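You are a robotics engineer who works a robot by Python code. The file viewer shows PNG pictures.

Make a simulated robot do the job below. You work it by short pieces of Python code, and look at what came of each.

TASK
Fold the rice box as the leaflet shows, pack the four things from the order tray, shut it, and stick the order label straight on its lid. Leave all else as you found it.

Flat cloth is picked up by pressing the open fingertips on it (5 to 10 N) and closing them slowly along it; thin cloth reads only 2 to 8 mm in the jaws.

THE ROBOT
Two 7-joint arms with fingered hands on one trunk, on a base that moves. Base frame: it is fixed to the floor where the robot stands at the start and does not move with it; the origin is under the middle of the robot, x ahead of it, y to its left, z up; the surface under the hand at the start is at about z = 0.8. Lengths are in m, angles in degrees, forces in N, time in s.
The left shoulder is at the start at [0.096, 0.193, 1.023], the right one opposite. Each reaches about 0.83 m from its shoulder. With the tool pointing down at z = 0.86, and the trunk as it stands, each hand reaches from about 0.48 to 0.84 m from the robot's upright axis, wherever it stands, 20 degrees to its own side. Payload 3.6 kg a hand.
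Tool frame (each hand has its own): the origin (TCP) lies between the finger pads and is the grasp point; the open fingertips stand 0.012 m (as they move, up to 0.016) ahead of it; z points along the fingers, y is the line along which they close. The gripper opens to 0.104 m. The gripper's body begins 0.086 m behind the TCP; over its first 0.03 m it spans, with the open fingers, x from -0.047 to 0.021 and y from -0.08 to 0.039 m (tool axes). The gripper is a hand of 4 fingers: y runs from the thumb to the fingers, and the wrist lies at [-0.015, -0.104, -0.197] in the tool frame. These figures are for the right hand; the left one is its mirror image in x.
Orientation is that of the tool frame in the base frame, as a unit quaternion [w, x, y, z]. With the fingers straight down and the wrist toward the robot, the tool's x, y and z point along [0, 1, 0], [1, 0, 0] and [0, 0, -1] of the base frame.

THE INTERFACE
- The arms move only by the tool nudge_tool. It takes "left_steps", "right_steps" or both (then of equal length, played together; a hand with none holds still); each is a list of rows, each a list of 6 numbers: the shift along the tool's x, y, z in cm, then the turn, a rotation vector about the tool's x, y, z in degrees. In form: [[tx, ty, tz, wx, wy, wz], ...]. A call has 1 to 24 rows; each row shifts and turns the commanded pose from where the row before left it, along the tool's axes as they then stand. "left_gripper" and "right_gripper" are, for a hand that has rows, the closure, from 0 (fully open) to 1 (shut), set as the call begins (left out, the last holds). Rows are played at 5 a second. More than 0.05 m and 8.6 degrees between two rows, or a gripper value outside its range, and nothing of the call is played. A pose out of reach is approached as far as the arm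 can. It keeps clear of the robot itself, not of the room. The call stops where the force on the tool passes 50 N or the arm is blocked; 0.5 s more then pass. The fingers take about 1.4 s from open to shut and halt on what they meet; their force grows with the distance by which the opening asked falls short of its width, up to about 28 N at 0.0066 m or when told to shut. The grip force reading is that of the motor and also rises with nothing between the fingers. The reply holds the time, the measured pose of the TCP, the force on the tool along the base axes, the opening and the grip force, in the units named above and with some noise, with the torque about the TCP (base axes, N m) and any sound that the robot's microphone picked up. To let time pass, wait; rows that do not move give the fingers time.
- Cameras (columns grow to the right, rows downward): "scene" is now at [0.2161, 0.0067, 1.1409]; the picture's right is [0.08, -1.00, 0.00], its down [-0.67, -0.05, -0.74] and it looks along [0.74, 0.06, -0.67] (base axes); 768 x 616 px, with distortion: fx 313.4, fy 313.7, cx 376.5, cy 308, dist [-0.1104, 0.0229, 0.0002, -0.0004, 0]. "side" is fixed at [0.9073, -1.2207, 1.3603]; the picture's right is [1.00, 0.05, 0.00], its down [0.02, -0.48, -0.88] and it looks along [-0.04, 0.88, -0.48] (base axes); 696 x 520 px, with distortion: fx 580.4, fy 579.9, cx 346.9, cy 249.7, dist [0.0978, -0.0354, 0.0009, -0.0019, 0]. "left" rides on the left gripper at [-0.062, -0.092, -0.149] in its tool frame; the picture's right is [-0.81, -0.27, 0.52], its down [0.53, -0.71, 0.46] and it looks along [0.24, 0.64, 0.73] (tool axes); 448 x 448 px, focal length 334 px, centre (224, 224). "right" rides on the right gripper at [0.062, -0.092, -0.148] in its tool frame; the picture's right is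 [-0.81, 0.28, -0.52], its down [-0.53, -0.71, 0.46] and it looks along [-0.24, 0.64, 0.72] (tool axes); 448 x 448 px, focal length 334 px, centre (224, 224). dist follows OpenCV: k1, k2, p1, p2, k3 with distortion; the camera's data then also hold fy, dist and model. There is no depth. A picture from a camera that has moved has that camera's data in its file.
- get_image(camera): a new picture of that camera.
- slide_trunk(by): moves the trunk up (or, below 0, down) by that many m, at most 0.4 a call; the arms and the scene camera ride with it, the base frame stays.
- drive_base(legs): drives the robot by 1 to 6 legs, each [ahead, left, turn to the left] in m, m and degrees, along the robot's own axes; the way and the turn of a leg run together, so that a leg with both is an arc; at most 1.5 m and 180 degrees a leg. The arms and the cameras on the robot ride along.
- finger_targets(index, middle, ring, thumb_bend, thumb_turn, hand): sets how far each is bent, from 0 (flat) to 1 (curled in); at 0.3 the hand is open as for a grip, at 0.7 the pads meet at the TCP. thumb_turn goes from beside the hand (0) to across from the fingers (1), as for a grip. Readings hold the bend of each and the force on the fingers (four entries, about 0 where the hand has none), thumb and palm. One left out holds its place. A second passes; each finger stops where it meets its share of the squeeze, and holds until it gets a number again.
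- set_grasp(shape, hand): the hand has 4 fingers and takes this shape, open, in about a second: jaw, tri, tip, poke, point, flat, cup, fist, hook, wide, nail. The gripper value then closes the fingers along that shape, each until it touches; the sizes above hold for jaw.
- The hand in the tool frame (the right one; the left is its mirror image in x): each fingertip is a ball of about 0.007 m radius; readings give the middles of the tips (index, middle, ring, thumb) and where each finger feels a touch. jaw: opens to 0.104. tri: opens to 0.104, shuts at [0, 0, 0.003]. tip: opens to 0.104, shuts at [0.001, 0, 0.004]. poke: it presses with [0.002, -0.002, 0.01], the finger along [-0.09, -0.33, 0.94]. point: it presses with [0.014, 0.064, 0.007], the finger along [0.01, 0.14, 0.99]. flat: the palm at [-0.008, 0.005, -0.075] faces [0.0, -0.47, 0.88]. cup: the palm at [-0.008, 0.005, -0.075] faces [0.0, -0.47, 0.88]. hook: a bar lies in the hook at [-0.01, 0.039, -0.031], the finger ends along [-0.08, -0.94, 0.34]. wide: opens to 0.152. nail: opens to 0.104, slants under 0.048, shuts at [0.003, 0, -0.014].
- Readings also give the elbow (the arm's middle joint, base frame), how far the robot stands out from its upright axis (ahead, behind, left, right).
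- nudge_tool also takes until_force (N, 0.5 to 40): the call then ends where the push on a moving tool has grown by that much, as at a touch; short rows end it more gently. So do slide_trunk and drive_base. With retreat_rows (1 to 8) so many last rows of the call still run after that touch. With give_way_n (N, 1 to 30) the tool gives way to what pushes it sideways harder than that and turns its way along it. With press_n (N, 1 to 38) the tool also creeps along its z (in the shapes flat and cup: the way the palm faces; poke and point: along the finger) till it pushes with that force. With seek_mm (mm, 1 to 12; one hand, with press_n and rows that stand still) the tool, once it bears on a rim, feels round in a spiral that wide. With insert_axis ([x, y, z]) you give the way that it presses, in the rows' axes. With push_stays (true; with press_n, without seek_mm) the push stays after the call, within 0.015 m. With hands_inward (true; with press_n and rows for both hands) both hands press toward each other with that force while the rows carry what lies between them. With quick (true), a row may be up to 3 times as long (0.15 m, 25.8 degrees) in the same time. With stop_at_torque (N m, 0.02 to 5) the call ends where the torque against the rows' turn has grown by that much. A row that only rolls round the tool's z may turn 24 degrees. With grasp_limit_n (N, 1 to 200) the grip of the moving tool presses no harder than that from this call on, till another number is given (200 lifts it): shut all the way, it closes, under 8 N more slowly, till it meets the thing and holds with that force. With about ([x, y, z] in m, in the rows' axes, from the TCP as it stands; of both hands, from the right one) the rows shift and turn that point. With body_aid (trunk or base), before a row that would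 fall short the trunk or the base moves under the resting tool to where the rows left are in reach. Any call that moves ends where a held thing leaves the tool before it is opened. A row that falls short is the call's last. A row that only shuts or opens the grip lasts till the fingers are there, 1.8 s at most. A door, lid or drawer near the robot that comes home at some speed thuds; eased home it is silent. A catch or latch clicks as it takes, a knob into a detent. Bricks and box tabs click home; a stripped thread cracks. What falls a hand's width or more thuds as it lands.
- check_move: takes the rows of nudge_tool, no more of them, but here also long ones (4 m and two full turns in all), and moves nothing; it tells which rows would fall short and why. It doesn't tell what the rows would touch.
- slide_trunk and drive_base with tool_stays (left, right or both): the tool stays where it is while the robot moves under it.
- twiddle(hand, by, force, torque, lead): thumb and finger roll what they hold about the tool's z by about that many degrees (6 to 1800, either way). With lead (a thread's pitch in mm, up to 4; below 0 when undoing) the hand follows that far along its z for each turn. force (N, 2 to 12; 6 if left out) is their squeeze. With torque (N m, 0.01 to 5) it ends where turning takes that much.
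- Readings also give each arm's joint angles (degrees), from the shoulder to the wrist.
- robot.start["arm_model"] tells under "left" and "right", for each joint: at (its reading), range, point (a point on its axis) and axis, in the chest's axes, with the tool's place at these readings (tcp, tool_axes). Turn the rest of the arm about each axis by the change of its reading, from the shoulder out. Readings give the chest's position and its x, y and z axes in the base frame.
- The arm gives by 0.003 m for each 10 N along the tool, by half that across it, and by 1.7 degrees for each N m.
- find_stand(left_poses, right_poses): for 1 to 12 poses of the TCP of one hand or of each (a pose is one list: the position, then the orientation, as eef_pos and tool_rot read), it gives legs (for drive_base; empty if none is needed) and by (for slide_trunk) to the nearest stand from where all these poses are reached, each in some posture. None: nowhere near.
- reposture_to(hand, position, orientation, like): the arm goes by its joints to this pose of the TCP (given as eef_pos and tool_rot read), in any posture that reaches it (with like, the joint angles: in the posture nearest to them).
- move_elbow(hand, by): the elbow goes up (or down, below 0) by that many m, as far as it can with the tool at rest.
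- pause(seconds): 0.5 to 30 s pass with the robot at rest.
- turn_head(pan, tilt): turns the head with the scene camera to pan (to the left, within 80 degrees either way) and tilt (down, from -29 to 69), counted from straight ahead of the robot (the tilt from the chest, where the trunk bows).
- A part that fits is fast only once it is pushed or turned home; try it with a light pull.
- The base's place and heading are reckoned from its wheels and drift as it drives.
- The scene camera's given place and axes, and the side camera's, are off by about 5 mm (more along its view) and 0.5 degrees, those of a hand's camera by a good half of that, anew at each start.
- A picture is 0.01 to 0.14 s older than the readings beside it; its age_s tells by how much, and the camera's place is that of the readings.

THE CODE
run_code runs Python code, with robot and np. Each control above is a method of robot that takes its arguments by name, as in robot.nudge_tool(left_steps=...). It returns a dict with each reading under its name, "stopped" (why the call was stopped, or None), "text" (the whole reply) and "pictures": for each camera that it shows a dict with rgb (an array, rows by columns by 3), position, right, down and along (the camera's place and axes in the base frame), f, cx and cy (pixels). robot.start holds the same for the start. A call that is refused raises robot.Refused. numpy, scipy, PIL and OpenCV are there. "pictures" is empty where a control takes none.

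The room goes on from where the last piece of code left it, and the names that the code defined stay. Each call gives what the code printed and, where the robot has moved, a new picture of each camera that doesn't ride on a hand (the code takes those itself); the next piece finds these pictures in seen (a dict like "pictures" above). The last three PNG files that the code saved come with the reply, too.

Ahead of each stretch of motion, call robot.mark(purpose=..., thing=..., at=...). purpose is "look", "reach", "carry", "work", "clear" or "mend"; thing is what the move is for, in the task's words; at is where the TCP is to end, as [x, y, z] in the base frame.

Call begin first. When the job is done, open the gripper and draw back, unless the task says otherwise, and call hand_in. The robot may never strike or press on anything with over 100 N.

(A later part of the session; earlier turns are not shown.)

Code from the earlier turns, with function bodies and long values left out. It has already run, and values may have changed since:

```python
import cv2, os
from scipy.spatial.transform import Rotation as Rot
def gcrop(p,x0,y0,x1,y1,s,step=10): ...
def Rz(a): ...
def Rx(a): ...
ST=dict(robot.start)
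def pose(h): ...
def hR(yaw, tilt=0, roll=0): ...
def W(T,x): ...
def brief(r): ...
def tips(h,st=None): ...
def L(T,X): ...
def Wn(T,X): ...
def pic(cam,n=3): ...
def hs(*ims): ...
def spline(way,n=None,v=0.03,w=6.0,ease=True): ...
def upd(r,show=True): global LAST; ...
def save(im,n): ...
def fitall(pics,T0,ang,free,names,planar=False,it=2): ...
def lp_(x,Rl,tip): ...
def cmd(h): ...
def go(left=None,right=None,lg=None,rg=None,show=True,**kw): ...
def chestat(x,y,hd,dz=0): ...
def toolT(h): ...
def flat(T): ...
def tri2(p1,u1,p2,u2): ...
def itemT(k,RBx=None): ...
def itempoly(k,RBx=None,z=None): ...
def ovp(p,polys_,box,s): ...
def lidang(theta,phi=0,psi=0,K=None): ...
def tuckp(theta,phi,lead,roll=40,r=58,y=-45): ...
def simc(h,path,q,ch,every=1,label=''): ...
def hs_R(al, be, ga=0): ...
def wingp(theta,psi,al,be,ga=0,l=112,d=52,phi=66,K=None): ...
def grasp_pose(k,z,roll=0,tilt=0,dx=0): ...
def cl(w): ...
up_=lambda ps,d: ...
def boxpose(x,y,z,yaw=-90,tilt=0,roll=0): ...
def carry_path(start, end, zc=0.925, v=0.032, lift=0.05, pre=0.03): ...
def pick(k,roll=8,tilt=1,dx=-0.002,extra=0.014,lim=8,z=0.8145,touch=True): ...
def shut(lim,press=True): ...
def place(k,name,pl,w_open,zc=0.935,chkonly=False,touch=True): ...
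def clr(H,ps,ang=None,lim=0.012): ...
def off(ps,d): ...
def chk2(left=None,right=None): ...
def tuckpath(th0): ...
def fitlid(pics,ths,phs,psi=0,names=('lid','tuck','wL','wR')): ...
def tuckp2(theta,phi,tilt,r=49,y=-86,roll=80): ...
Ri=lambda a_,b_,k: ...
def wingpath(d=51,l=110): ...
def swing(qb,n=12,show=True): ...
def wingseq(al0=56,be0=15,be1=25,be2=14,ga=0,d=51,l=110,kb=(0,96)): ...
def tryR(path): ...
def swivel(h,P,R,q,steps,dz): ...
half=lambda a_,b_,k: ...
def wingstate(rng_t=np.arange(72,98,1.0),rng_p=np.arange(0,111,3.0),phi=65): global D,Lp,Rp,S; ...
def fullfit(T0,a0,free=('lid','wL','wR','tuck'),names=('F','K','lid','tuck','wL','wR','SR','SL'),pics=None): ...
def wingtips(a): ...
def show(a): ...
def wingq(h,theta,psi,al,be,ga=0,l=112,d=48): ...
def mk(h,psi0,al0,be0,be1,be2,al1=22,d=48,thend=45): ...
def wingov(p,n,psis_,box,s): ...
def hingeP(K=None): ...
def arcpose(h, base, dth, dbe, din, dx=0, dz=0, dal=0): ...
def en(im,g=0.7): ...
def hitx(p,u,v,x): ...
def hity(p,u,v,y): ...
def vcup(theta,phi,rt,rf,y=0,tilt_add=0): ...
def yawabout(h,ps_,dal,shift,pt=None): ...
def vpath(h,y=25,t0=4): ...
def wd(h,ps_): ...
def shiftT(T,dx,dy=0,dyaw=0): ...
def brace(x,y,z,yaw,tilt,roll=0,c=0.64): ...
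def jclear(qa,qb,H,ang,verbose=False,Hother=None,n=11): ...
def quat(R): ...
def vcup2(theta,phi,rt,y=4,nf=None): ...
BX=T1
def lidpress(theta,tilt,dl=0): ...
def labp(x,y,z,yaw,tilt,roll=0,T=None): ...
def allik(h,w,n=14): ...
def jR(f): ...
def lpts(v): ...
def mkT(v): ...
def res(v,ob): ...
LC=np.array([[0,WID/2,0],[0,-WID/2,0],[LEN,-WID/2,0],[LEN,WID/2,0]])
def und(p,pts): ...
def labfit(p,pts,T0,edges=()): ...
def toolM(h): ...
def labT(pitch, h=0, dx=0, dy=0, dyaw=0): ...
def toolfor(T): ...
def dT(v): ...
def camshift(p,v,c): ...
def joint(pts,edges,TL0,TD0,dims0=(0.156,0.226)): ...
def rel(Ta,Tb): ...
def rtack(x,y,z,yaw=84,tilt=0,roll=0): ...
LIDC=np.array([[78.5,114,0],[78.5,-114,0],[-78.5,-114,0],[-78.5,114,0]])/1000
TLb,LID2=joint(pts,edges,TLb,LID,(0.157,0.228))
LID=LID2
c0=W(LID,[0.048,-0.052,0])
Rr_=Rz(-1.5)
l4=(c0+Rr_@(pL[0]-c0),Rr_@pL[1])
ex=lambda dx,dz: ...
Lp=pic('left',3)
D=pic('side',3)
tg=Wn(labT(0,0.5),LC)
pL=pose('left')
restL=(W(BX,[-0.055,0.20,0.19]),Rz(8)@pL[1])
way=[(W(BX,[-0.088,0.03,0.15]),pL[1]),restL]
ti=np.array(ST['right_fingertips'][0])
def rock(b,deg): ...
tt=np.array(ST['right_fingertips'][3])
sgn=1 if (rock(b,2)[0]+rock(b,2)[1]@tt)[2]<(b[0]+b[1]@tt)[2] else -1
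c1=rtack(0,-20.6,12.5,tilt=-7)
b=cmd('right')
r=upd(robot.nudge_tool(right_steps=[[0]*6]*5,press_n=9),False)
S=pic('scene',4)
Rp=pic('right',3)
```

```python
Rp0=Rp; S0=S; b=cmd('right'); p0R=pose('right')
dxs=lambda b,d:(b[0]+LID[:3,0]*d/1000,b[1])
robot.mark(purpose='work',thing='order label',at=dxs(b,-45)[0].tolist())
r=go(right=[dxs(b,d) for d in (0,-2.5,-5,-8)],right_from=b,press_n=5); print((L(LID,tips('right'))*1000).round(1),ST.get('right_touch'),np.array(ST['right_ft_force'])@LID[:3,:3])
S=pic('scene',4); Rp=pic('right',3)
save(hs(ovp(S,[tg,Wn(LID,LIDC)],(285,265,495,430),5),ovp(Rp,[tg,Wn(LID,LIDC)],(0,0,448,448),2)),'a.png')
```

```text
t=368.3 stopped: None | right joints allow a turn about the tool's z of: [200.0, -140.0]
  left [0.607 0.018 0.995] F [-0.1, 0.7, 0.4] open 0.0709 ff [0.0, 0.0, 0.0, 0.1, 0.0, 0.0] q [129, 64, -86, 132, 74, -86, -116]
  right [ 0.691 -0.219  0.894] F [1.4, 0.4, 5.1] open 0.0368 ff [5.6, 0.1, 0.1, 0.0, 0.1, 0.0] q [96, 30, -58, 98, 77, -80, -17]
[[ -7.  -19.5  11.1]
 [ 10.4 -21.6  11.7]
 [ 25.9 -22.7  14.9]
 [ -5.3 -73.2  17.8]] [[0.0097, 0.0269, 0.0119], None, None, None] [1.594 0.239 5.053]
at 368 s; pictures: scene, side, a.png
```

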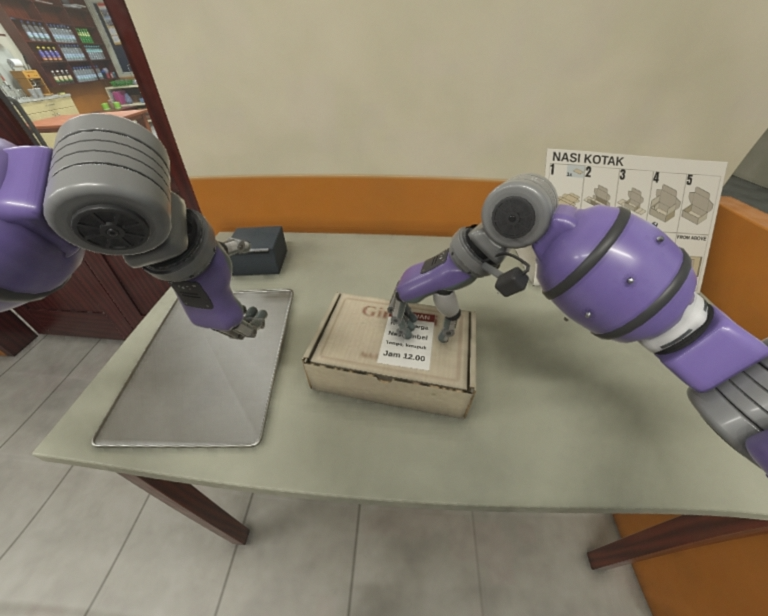

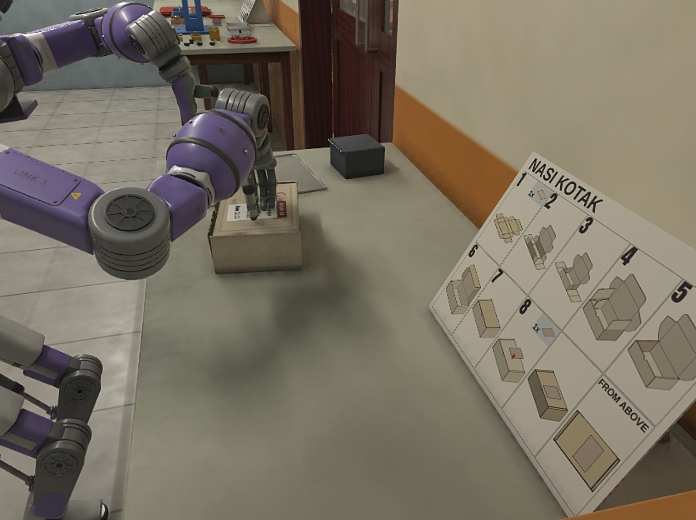

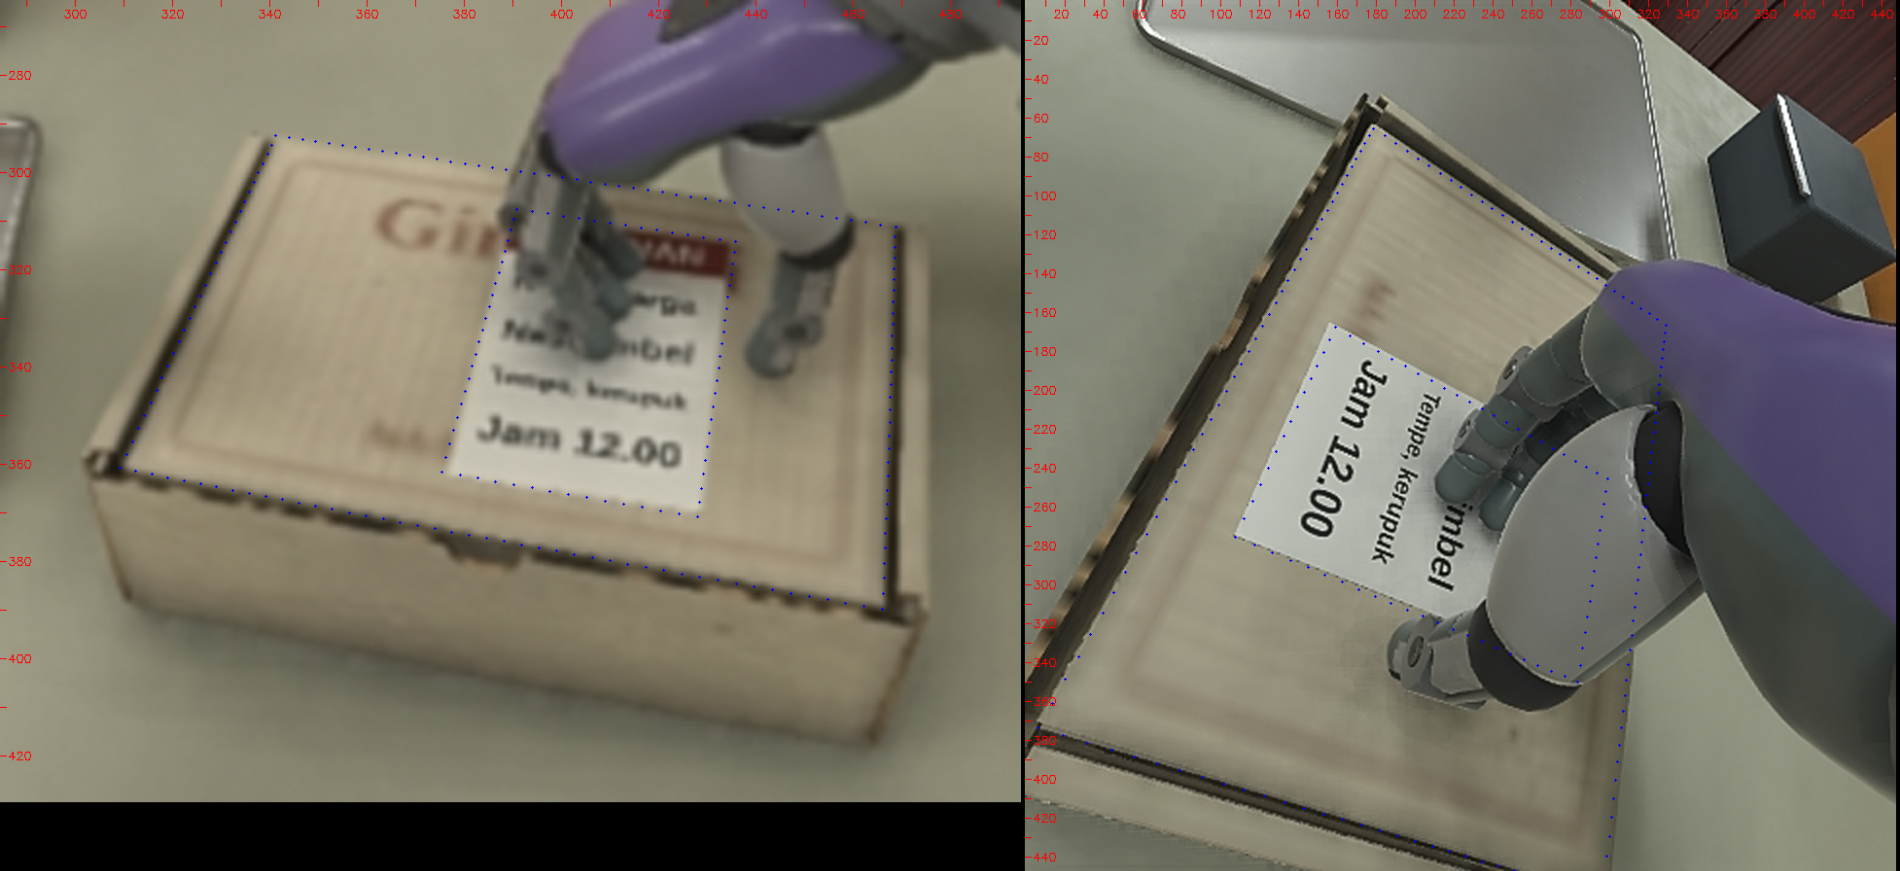

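```python
b=cmd('right'); X0=L(LID,b[0]+b[1]@np.array(ST['right_fingertips'][0]))*1000; print(X0); z0=X0[2]
way=[b,rtack(-30,-20,z0,tilt=-7),rtack(-47,-14,z0,tilt=-6),rtack(-48,5,z0,tilt=-1.2),rtack(-42,5.5,z0,tilt=-0.6),rtack(0,5.5,z0,tilt=-0.6),rtack(36,5.5,z0,tilt=-0.6)]
pr=spline(way,n=20)
robot.mark(purpose='work',thing='order label',at=way[-1][0].tolist())
r=go(right=pr[:9],right_from=b,press_n=7); print((L(LID,tips('right'))*1000).round(1),np.array(ST['right_ft_force'])@LID[:3,:3])
dz=(cmd('right')[0]-pr[8][0])[2]; dz=float(np.clip(dz,-0.002,0.002))
if not r['stopped']:
    r=go(right=pr[9:],right_from=pr[8],press_n=7); print((L(LID,tips('right'))*1000).round(1),np.array(ST['right_ft_force'])@LID[:3,:3])
S=pic('scene',4); Rp=pic('right',3)
save(hs(ovp(S,[tg,Wn(LID,LIDC)],(285,265,495,430),5),ovp(Rp,[tg,Wn(LID,LIDC)],(0,0,448,448),2)),'a.png')
```

```text
[ -7.326 -19.669   9.459]
t=370.6 stopped: None | right joints allow a turn about the tool's z of: [170.0, -160.0]
  left [0.607 0.017 0.995] F [-0.4, -0.4, -0.3] open 0.0709 ff [0.1, 0.0, 0.0, 0.0, 0.1, 0.1] q [129, 64, -86, 132, 74, -86, -116]
  right [ 0.648 -0.202  0.89 ] F [-0.3, -3.6, 8.8] open 0.0346 ff [7.3, 0.9, 0.1, 0.0, 0.1, 0.1] q [91, 32, -57, 108, 74, -76, -11]
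[[-46.2   0.2  10.1]
 [-28.8  -0.6   9.7]
 [-14.3  -0.5  13.6]
 [-45.6 -50.8  11.5]] [-0.485 -3.498  8.833]
t=373.3 stopped: None | right joints allow a turn about the tool's z of: [200.0, -70.0]
  left [0.607 0.018 0.995] F [0.7, 0.4, -0.6] open 0.0709 ff [0.1, 0.1, 0.0, 0.0, 0.0, 0.0] q [129, 64, -86, 132, 74, -86, -116]
  right [ 0.728 -0.189  0.892] F [-2.8, -0.6, 7.5] open 0.038 ff [5.9, 1.3, 0.0, 0.0, 0.0, 0.0] q [96, 26, -55, 86, 79, -76, -27]
[[ 34.7   6.2  10.5]
 [ 51.6   4.2  10.4]
 [ 67.    2.1  13.7]
 [ 35.8 -48.4  11.2]] [-2.624 -0.211  7.584]
at 373 s; pictures: scene, side, a.png
```

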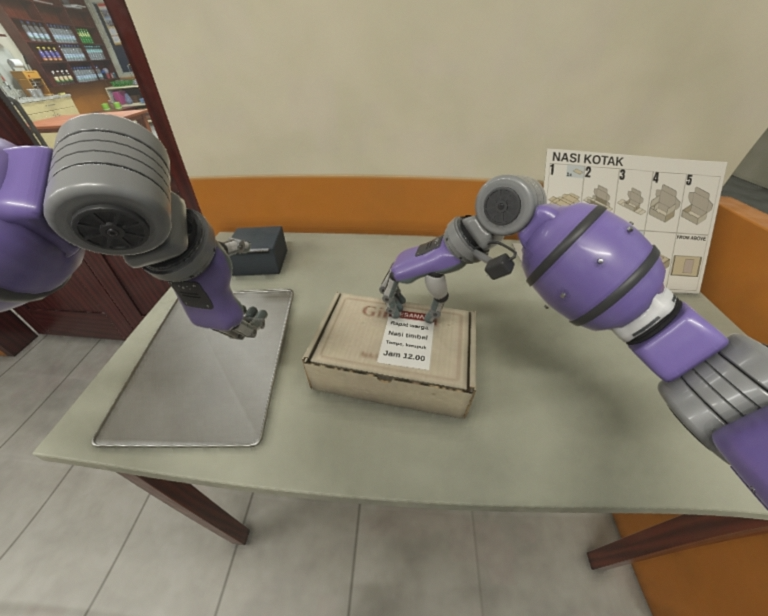

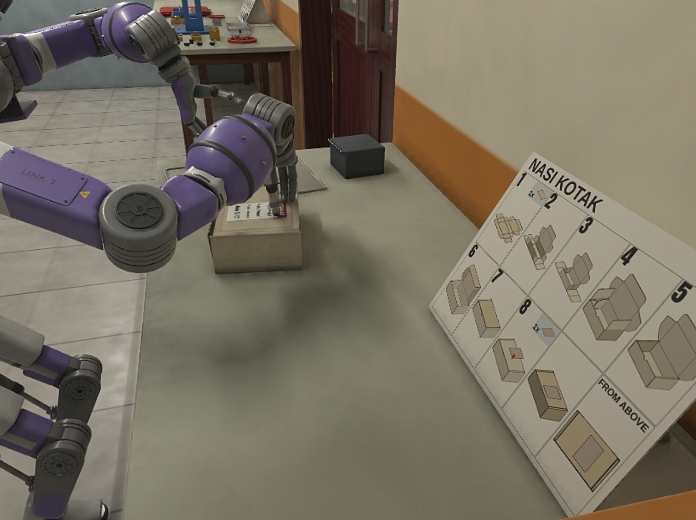

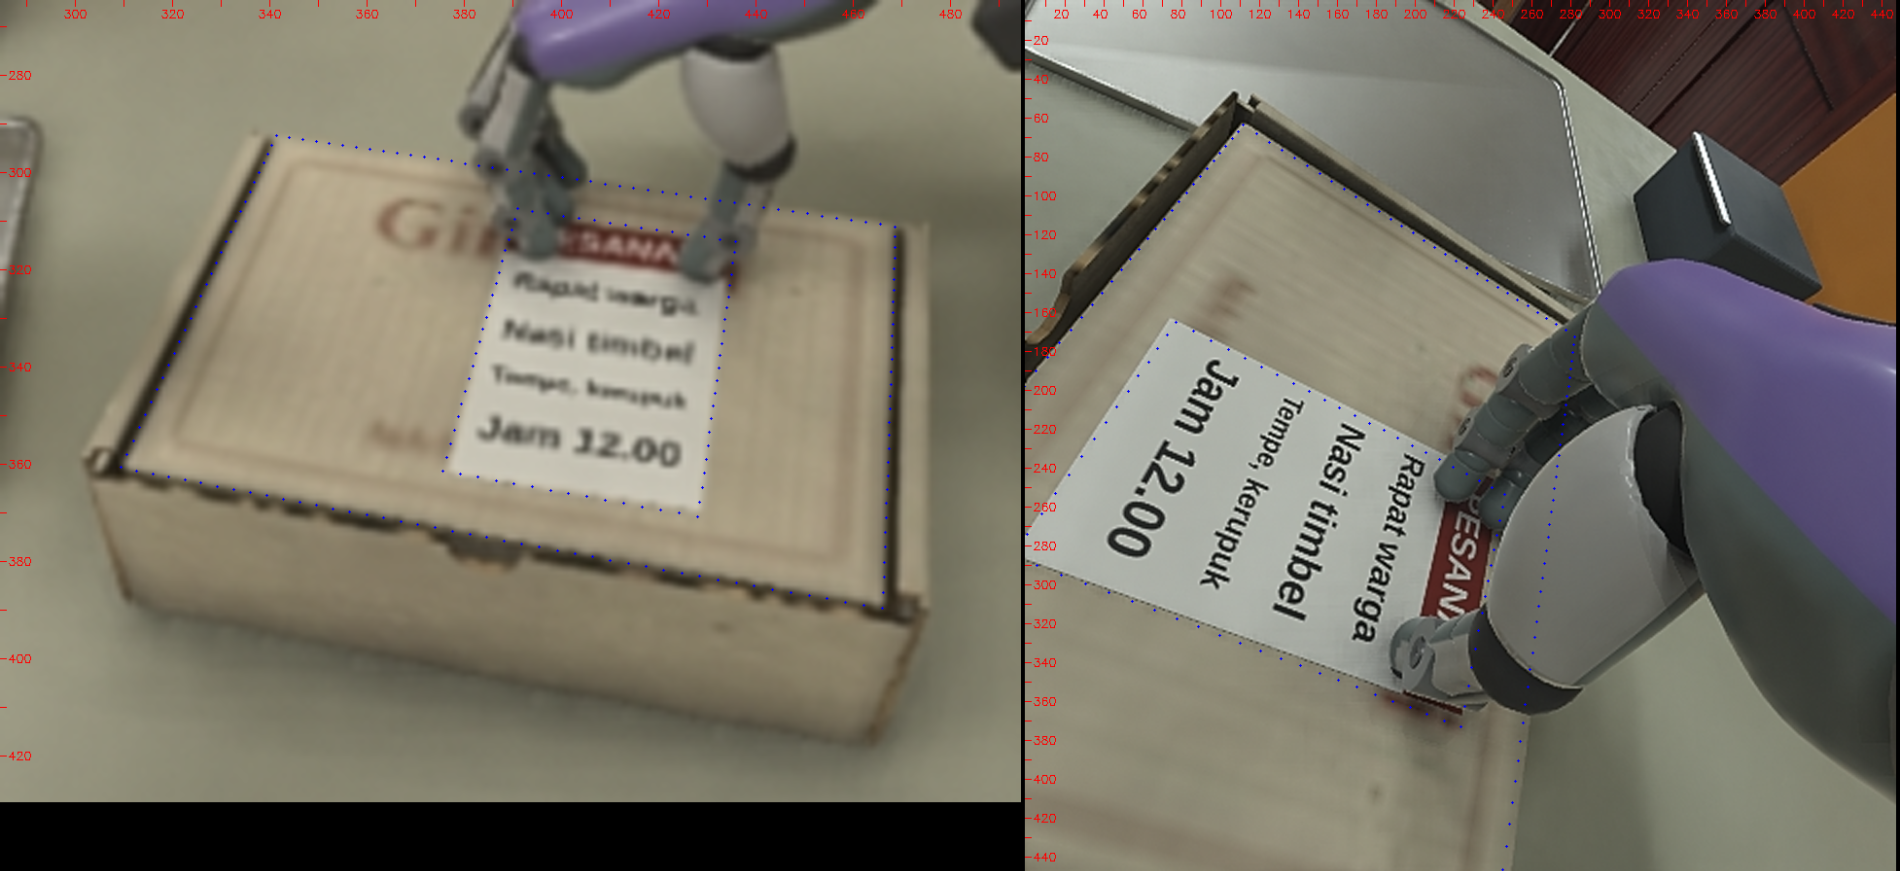

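```python
b=cmd('right'); tt=np.array(ST['right_fingertips'][3])
def rthumb(x,y,z,tilt): return lp_(W(LID,np.array([x,y,z])/1000),LID[:3,:3]@hR(84,tilt),tt)
X0=L(LID,b[0]+b[1]@tt)*1000; print(X0); z0=X0[2]
way=[b,rthumb(32,-46.5,z0+0.3,2.5),rthumb(0,-45,z0+0.3,3),rthumb(-47,-45,z0+0.3,3)]
robot.mark(purpose='work',thing='order label',at=way[-1][0].tolist())
r=go(right=spline(way,n=10),right_from=b,press_n=7); print((L(LID,tips('right'))*1000).round(1),np.array(ST['right_ft_force'])@LID[:3,:3])
b=cmd('right'); restR=brace(20,-215,200,80,15)
way=[b,(b[0]+[0,0,0.025],b[1]),brace(-15,-80,160,82,8),restR]
chk2(right=way[1:])
robot.mark(purpose='clear',thing='rice box',at=restR[0].tolist())
pr=spline(way,n=11)
r=go(right=pr[:2],right_from=b,show=False)
r=go(right=pr[2:],right_from=pr[1],rg=0.2)
S=pic('scene',6); D=pic('side',6); Rp=pic('right',3); Lp=pic('left',2)
save(gcrop(S,285,275,495,430,7),'a.png'); save(gcrop(D,195,165,320,285,10),'b.png'); save(hs(gcrop(Lp,0,0,448,448,2),gcrop(Rp,0,0,448,448,2)),'c.png')
```

```text
[ 36.167 -48.403   9.05 ]
t=375.8 stopped: None | right joints allow a turn about the tool's z of: [160.0, -170.0]
  left [0.606 0.017 0.994] F [-0.2, 1.0, 0.4] open 0.0709 ff [0.0, 0.1, 0.0, 0.0, 0.0, 0.0] q [129, 64, -86, 132, 74, -86, -116]
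  right [ 0.648 -0.197  0.89 ] F [2.1, -0.1, 5.9] open 0.038 ff [0.0, 0.0, 0.0, 0.0, 6.4, 0.0] q [88, 32, -54, 109, 74, -73, -13]
[[-45.3   8.   12.4]
 [-28.6   7.4  12.6]
 [-13.3   4.9  16.2]
 [-47.2 -44.5  10.7]] [ 2.249 -0.342  5.836]
every row is in reach
right fingertips at the last pose, as now bent (base frame): [[0.739, -0.385, 1.0], [0.756, -0.386, 0.999], [0.772, -0.388, 1.003], [0.74, -0.437, 0.987]]
t=378.9 stopped: None | right joints allow a turn about the tool's z of: [220.0, -130.0]
  left [0.606 0.017 0.994] F [0.0, 0.7, 0.3] open 0.0709 ff [0.1, 0.0, 0.1, 0.0, 0.1, 0.0] q [129, 64, -86, 132, 74, -87, -116]
  right [ 0.744 -0.412  1.   ] F [-0.9, 0.1, 0.3] open 0.0847 ff [0.0, 0.1, 0.0, 0.1, 0.0, 0.1] q [85, 58, -29, 94, 109, -82, -43]
at 379 s; pictures: scene, side, a.png, b.png, c.png
```

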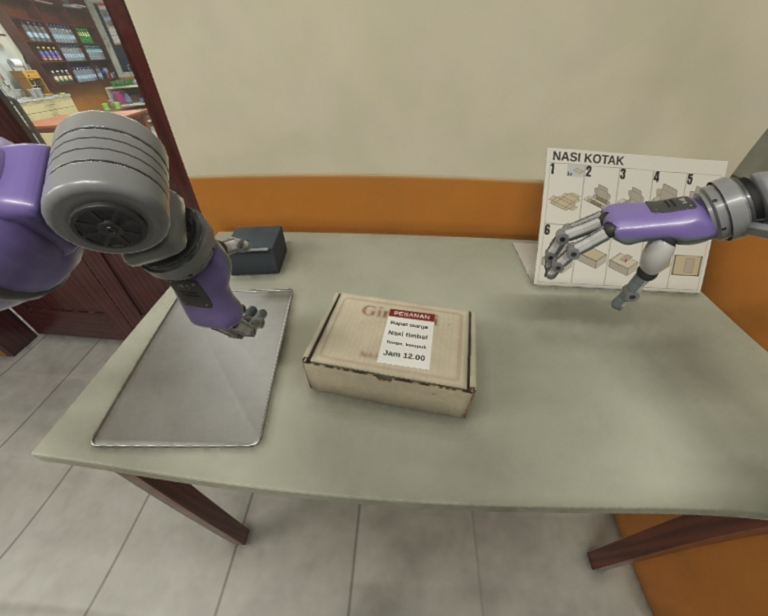

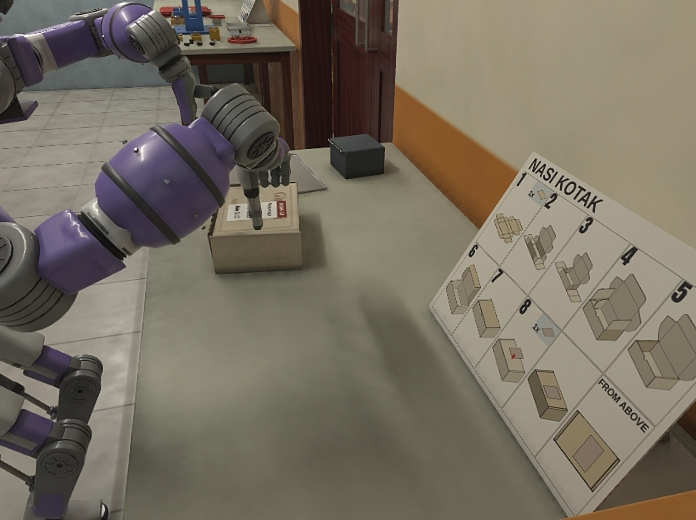

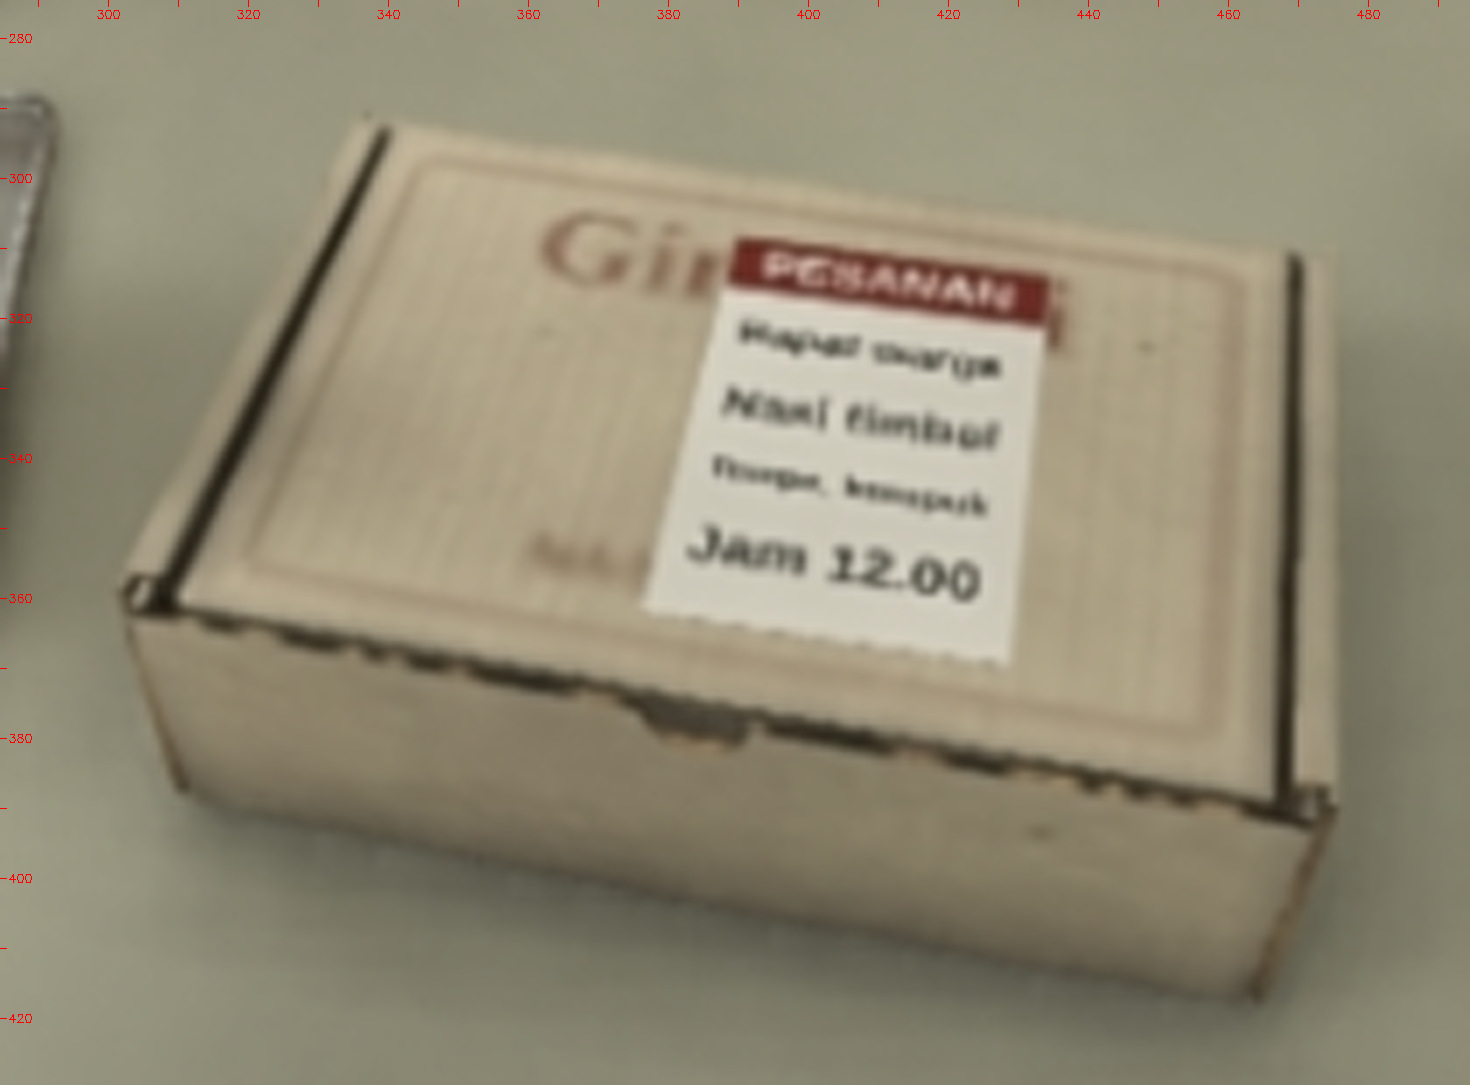

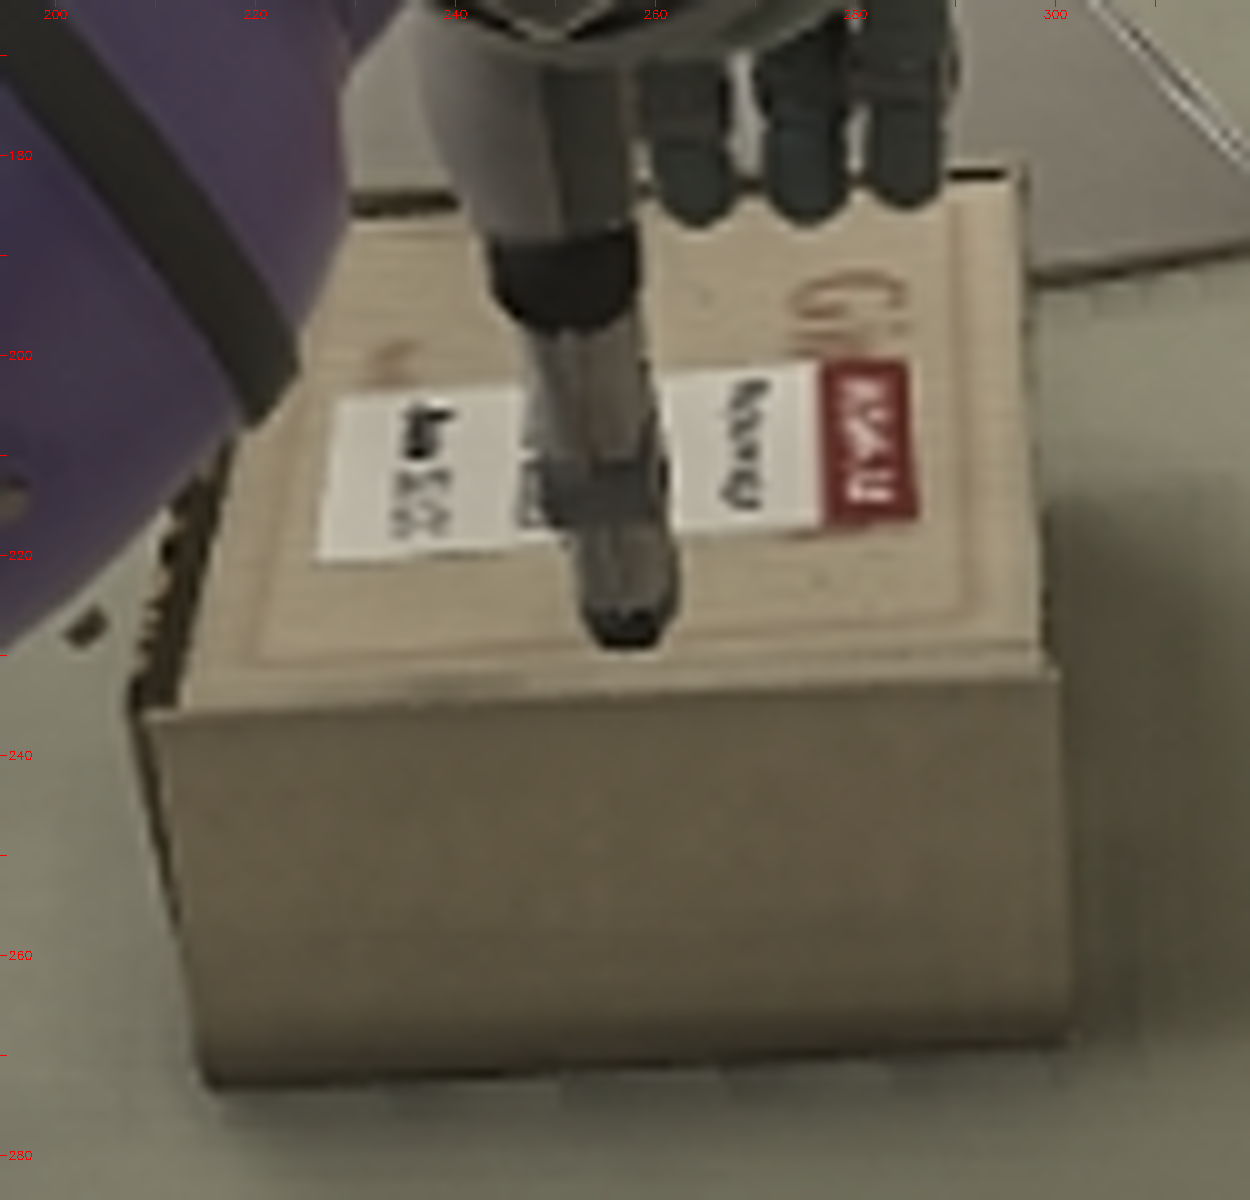

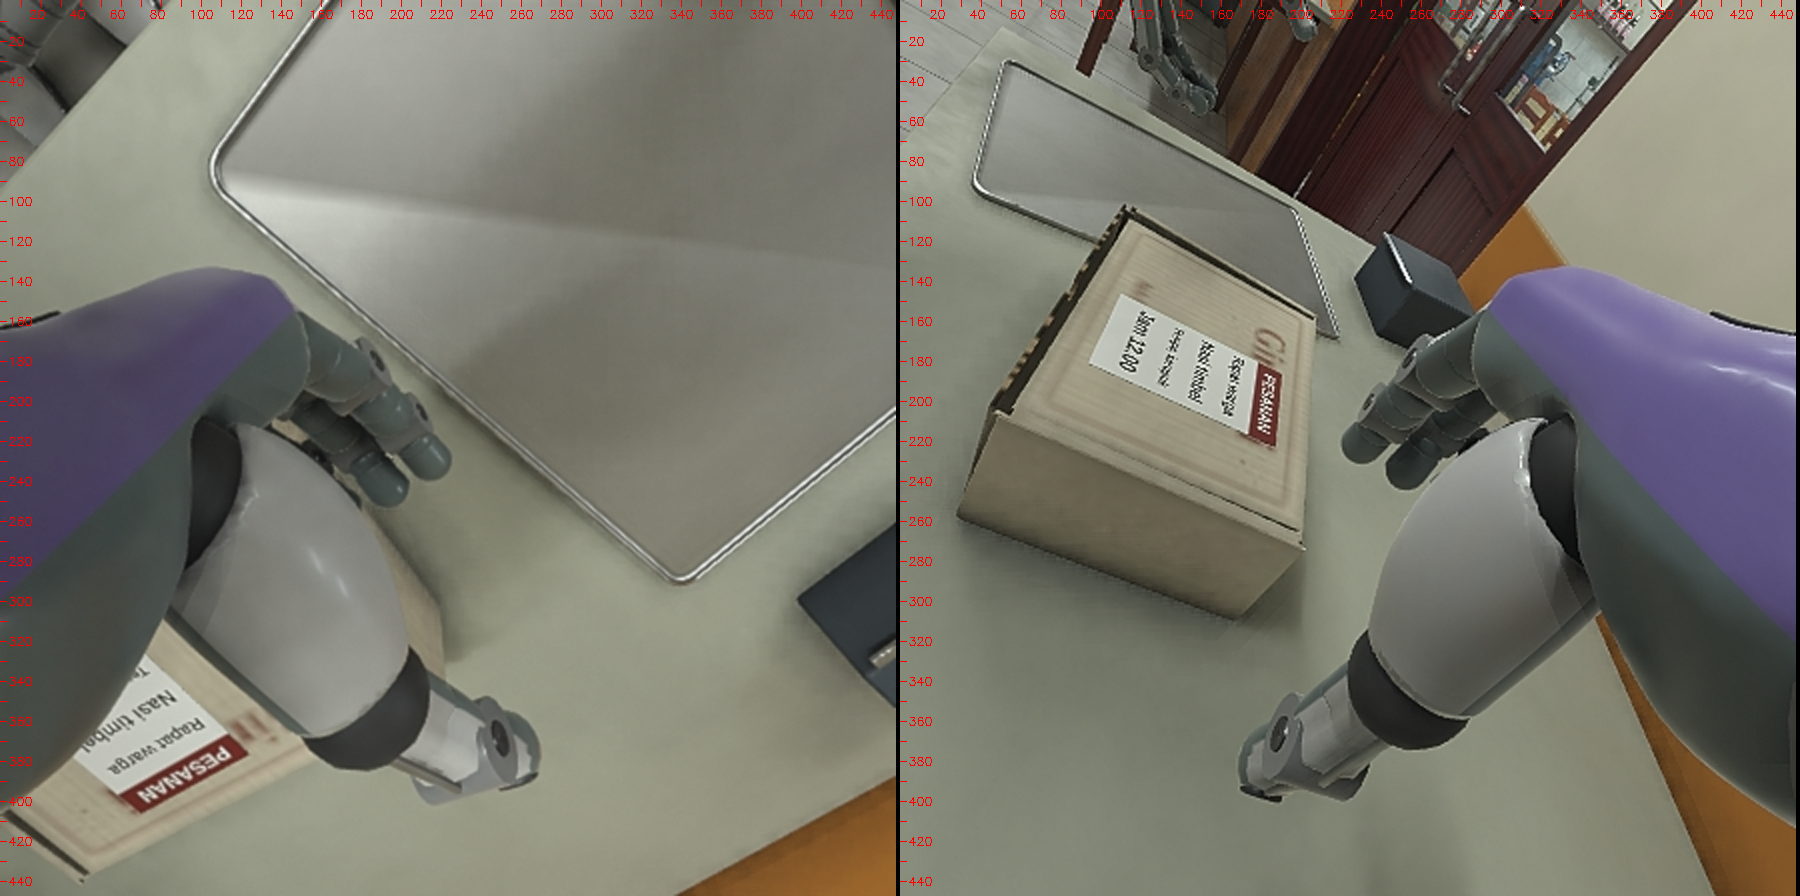

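```python
Hl=cv2.getPerspectiveTransform(und(S,[(340.7,293),(468.6,310.3),(467,389.6),(310.5,360.4)]),np.float32([[78.5,114],[78.5,-114],[-78.5,-114],[-78.5,114]]))
c=cv2.perspectiveTransform(und(S,[(389.7,308.2),(434.6,313.9),(428.6,369.4),(376,361.6)])[None],Hl)[0]; print(c.round(1),c.mean(0))
d1=(c[0]+c[1]-c[2]-c[3])/2; d2=(c[0]+c[3]-c[1]-c[2])/2; print('angle',np.degrees(np.arctan2(d1[1],d1[0])).round(2),np.degrees(np.arctan2(-d2[0],d2[1])).round(2))
T1,a2=fitall([S,D,Rp],shiftT(BX,-2),lidang(-2,90,89,K=89),['F','K'],['F','K','SR'],planar=True,it=4)
s0=robot.start['pictures']['side']['rgb']
save(hs(cv2.resize(np.array(s0),None,fx=1.35,fy=1.35),cv2.resize(np.array(D['rgb']).astype(np.uint8),None,fx=1.35,fy=1.35)),'a.png')
save(gcrop(Rp,15,90,225,320,6),'b.png')
```

```text
[[ 56.8  18.1]
 [ 58.3 -58.4]
 [-56.1 -59.8]
 [-58.8  17. ]] [  0.049 -20.777]
angle 0.62 1.55
score 14.7 {'F': 85.8, 'K': 88.4} moved [0.1 1.7 0. ] -0.3
at 379 s; pictures: a.png, b.png
```

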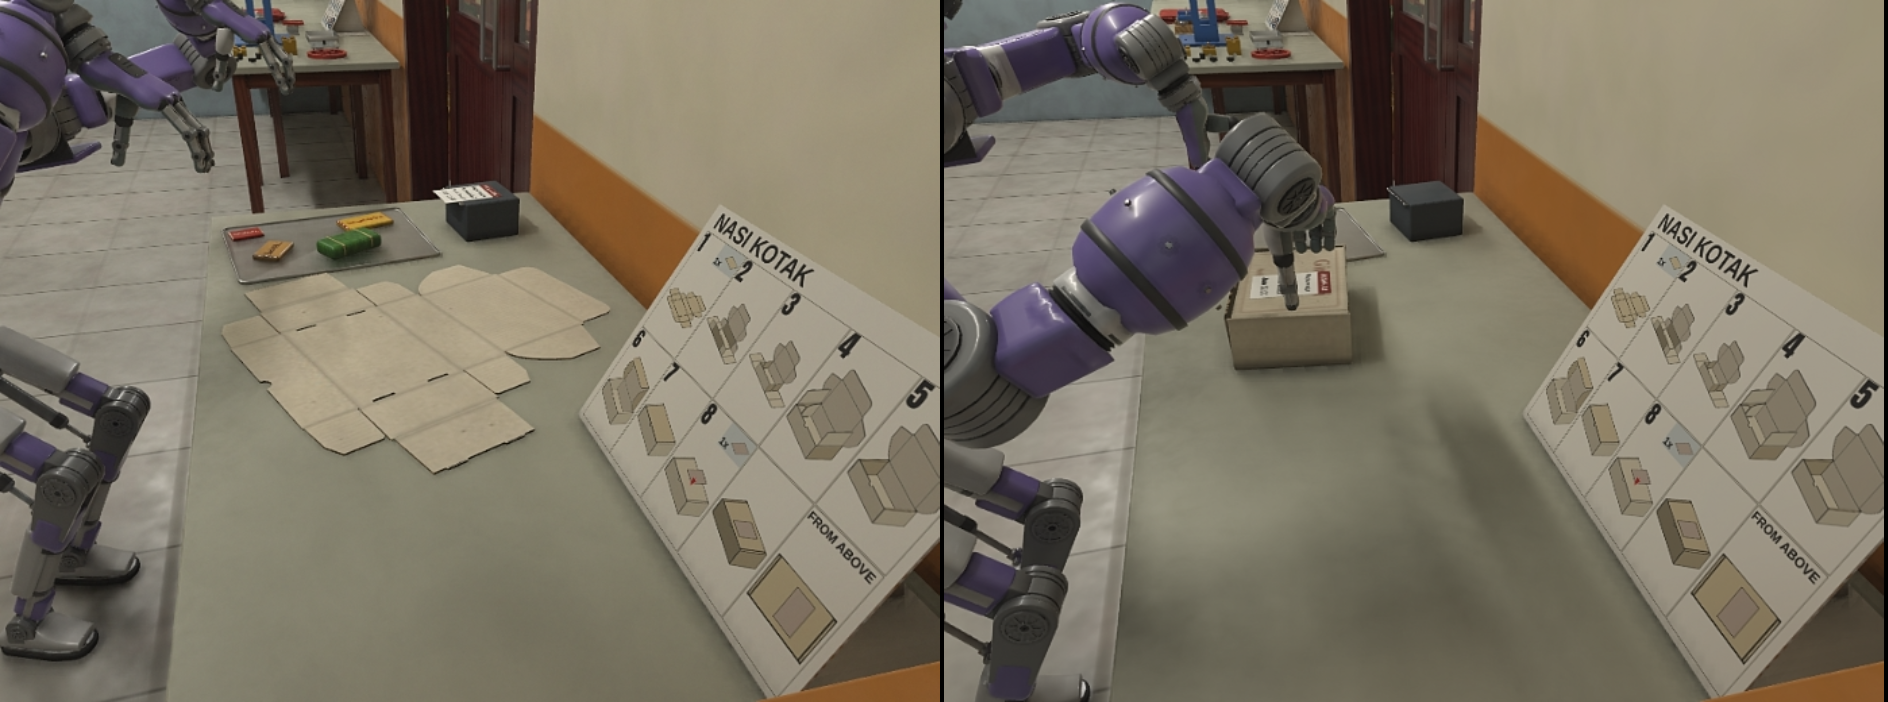

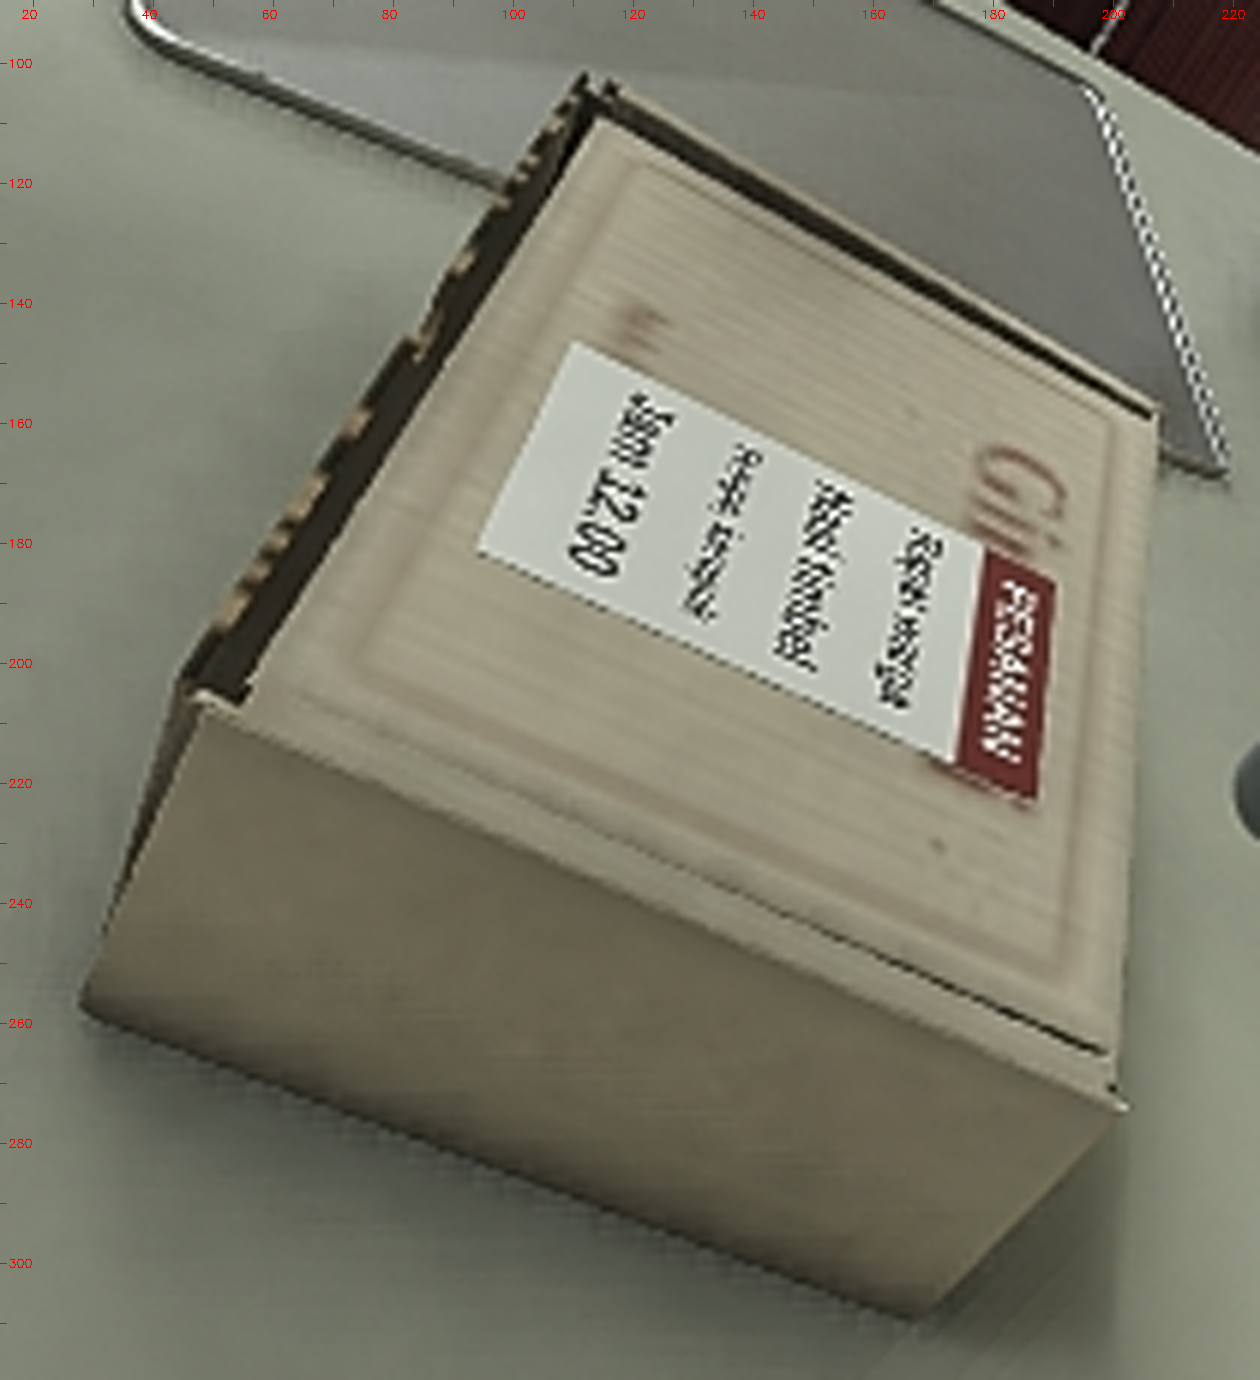

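Request:
hand_in()

```text
Handed in.
```

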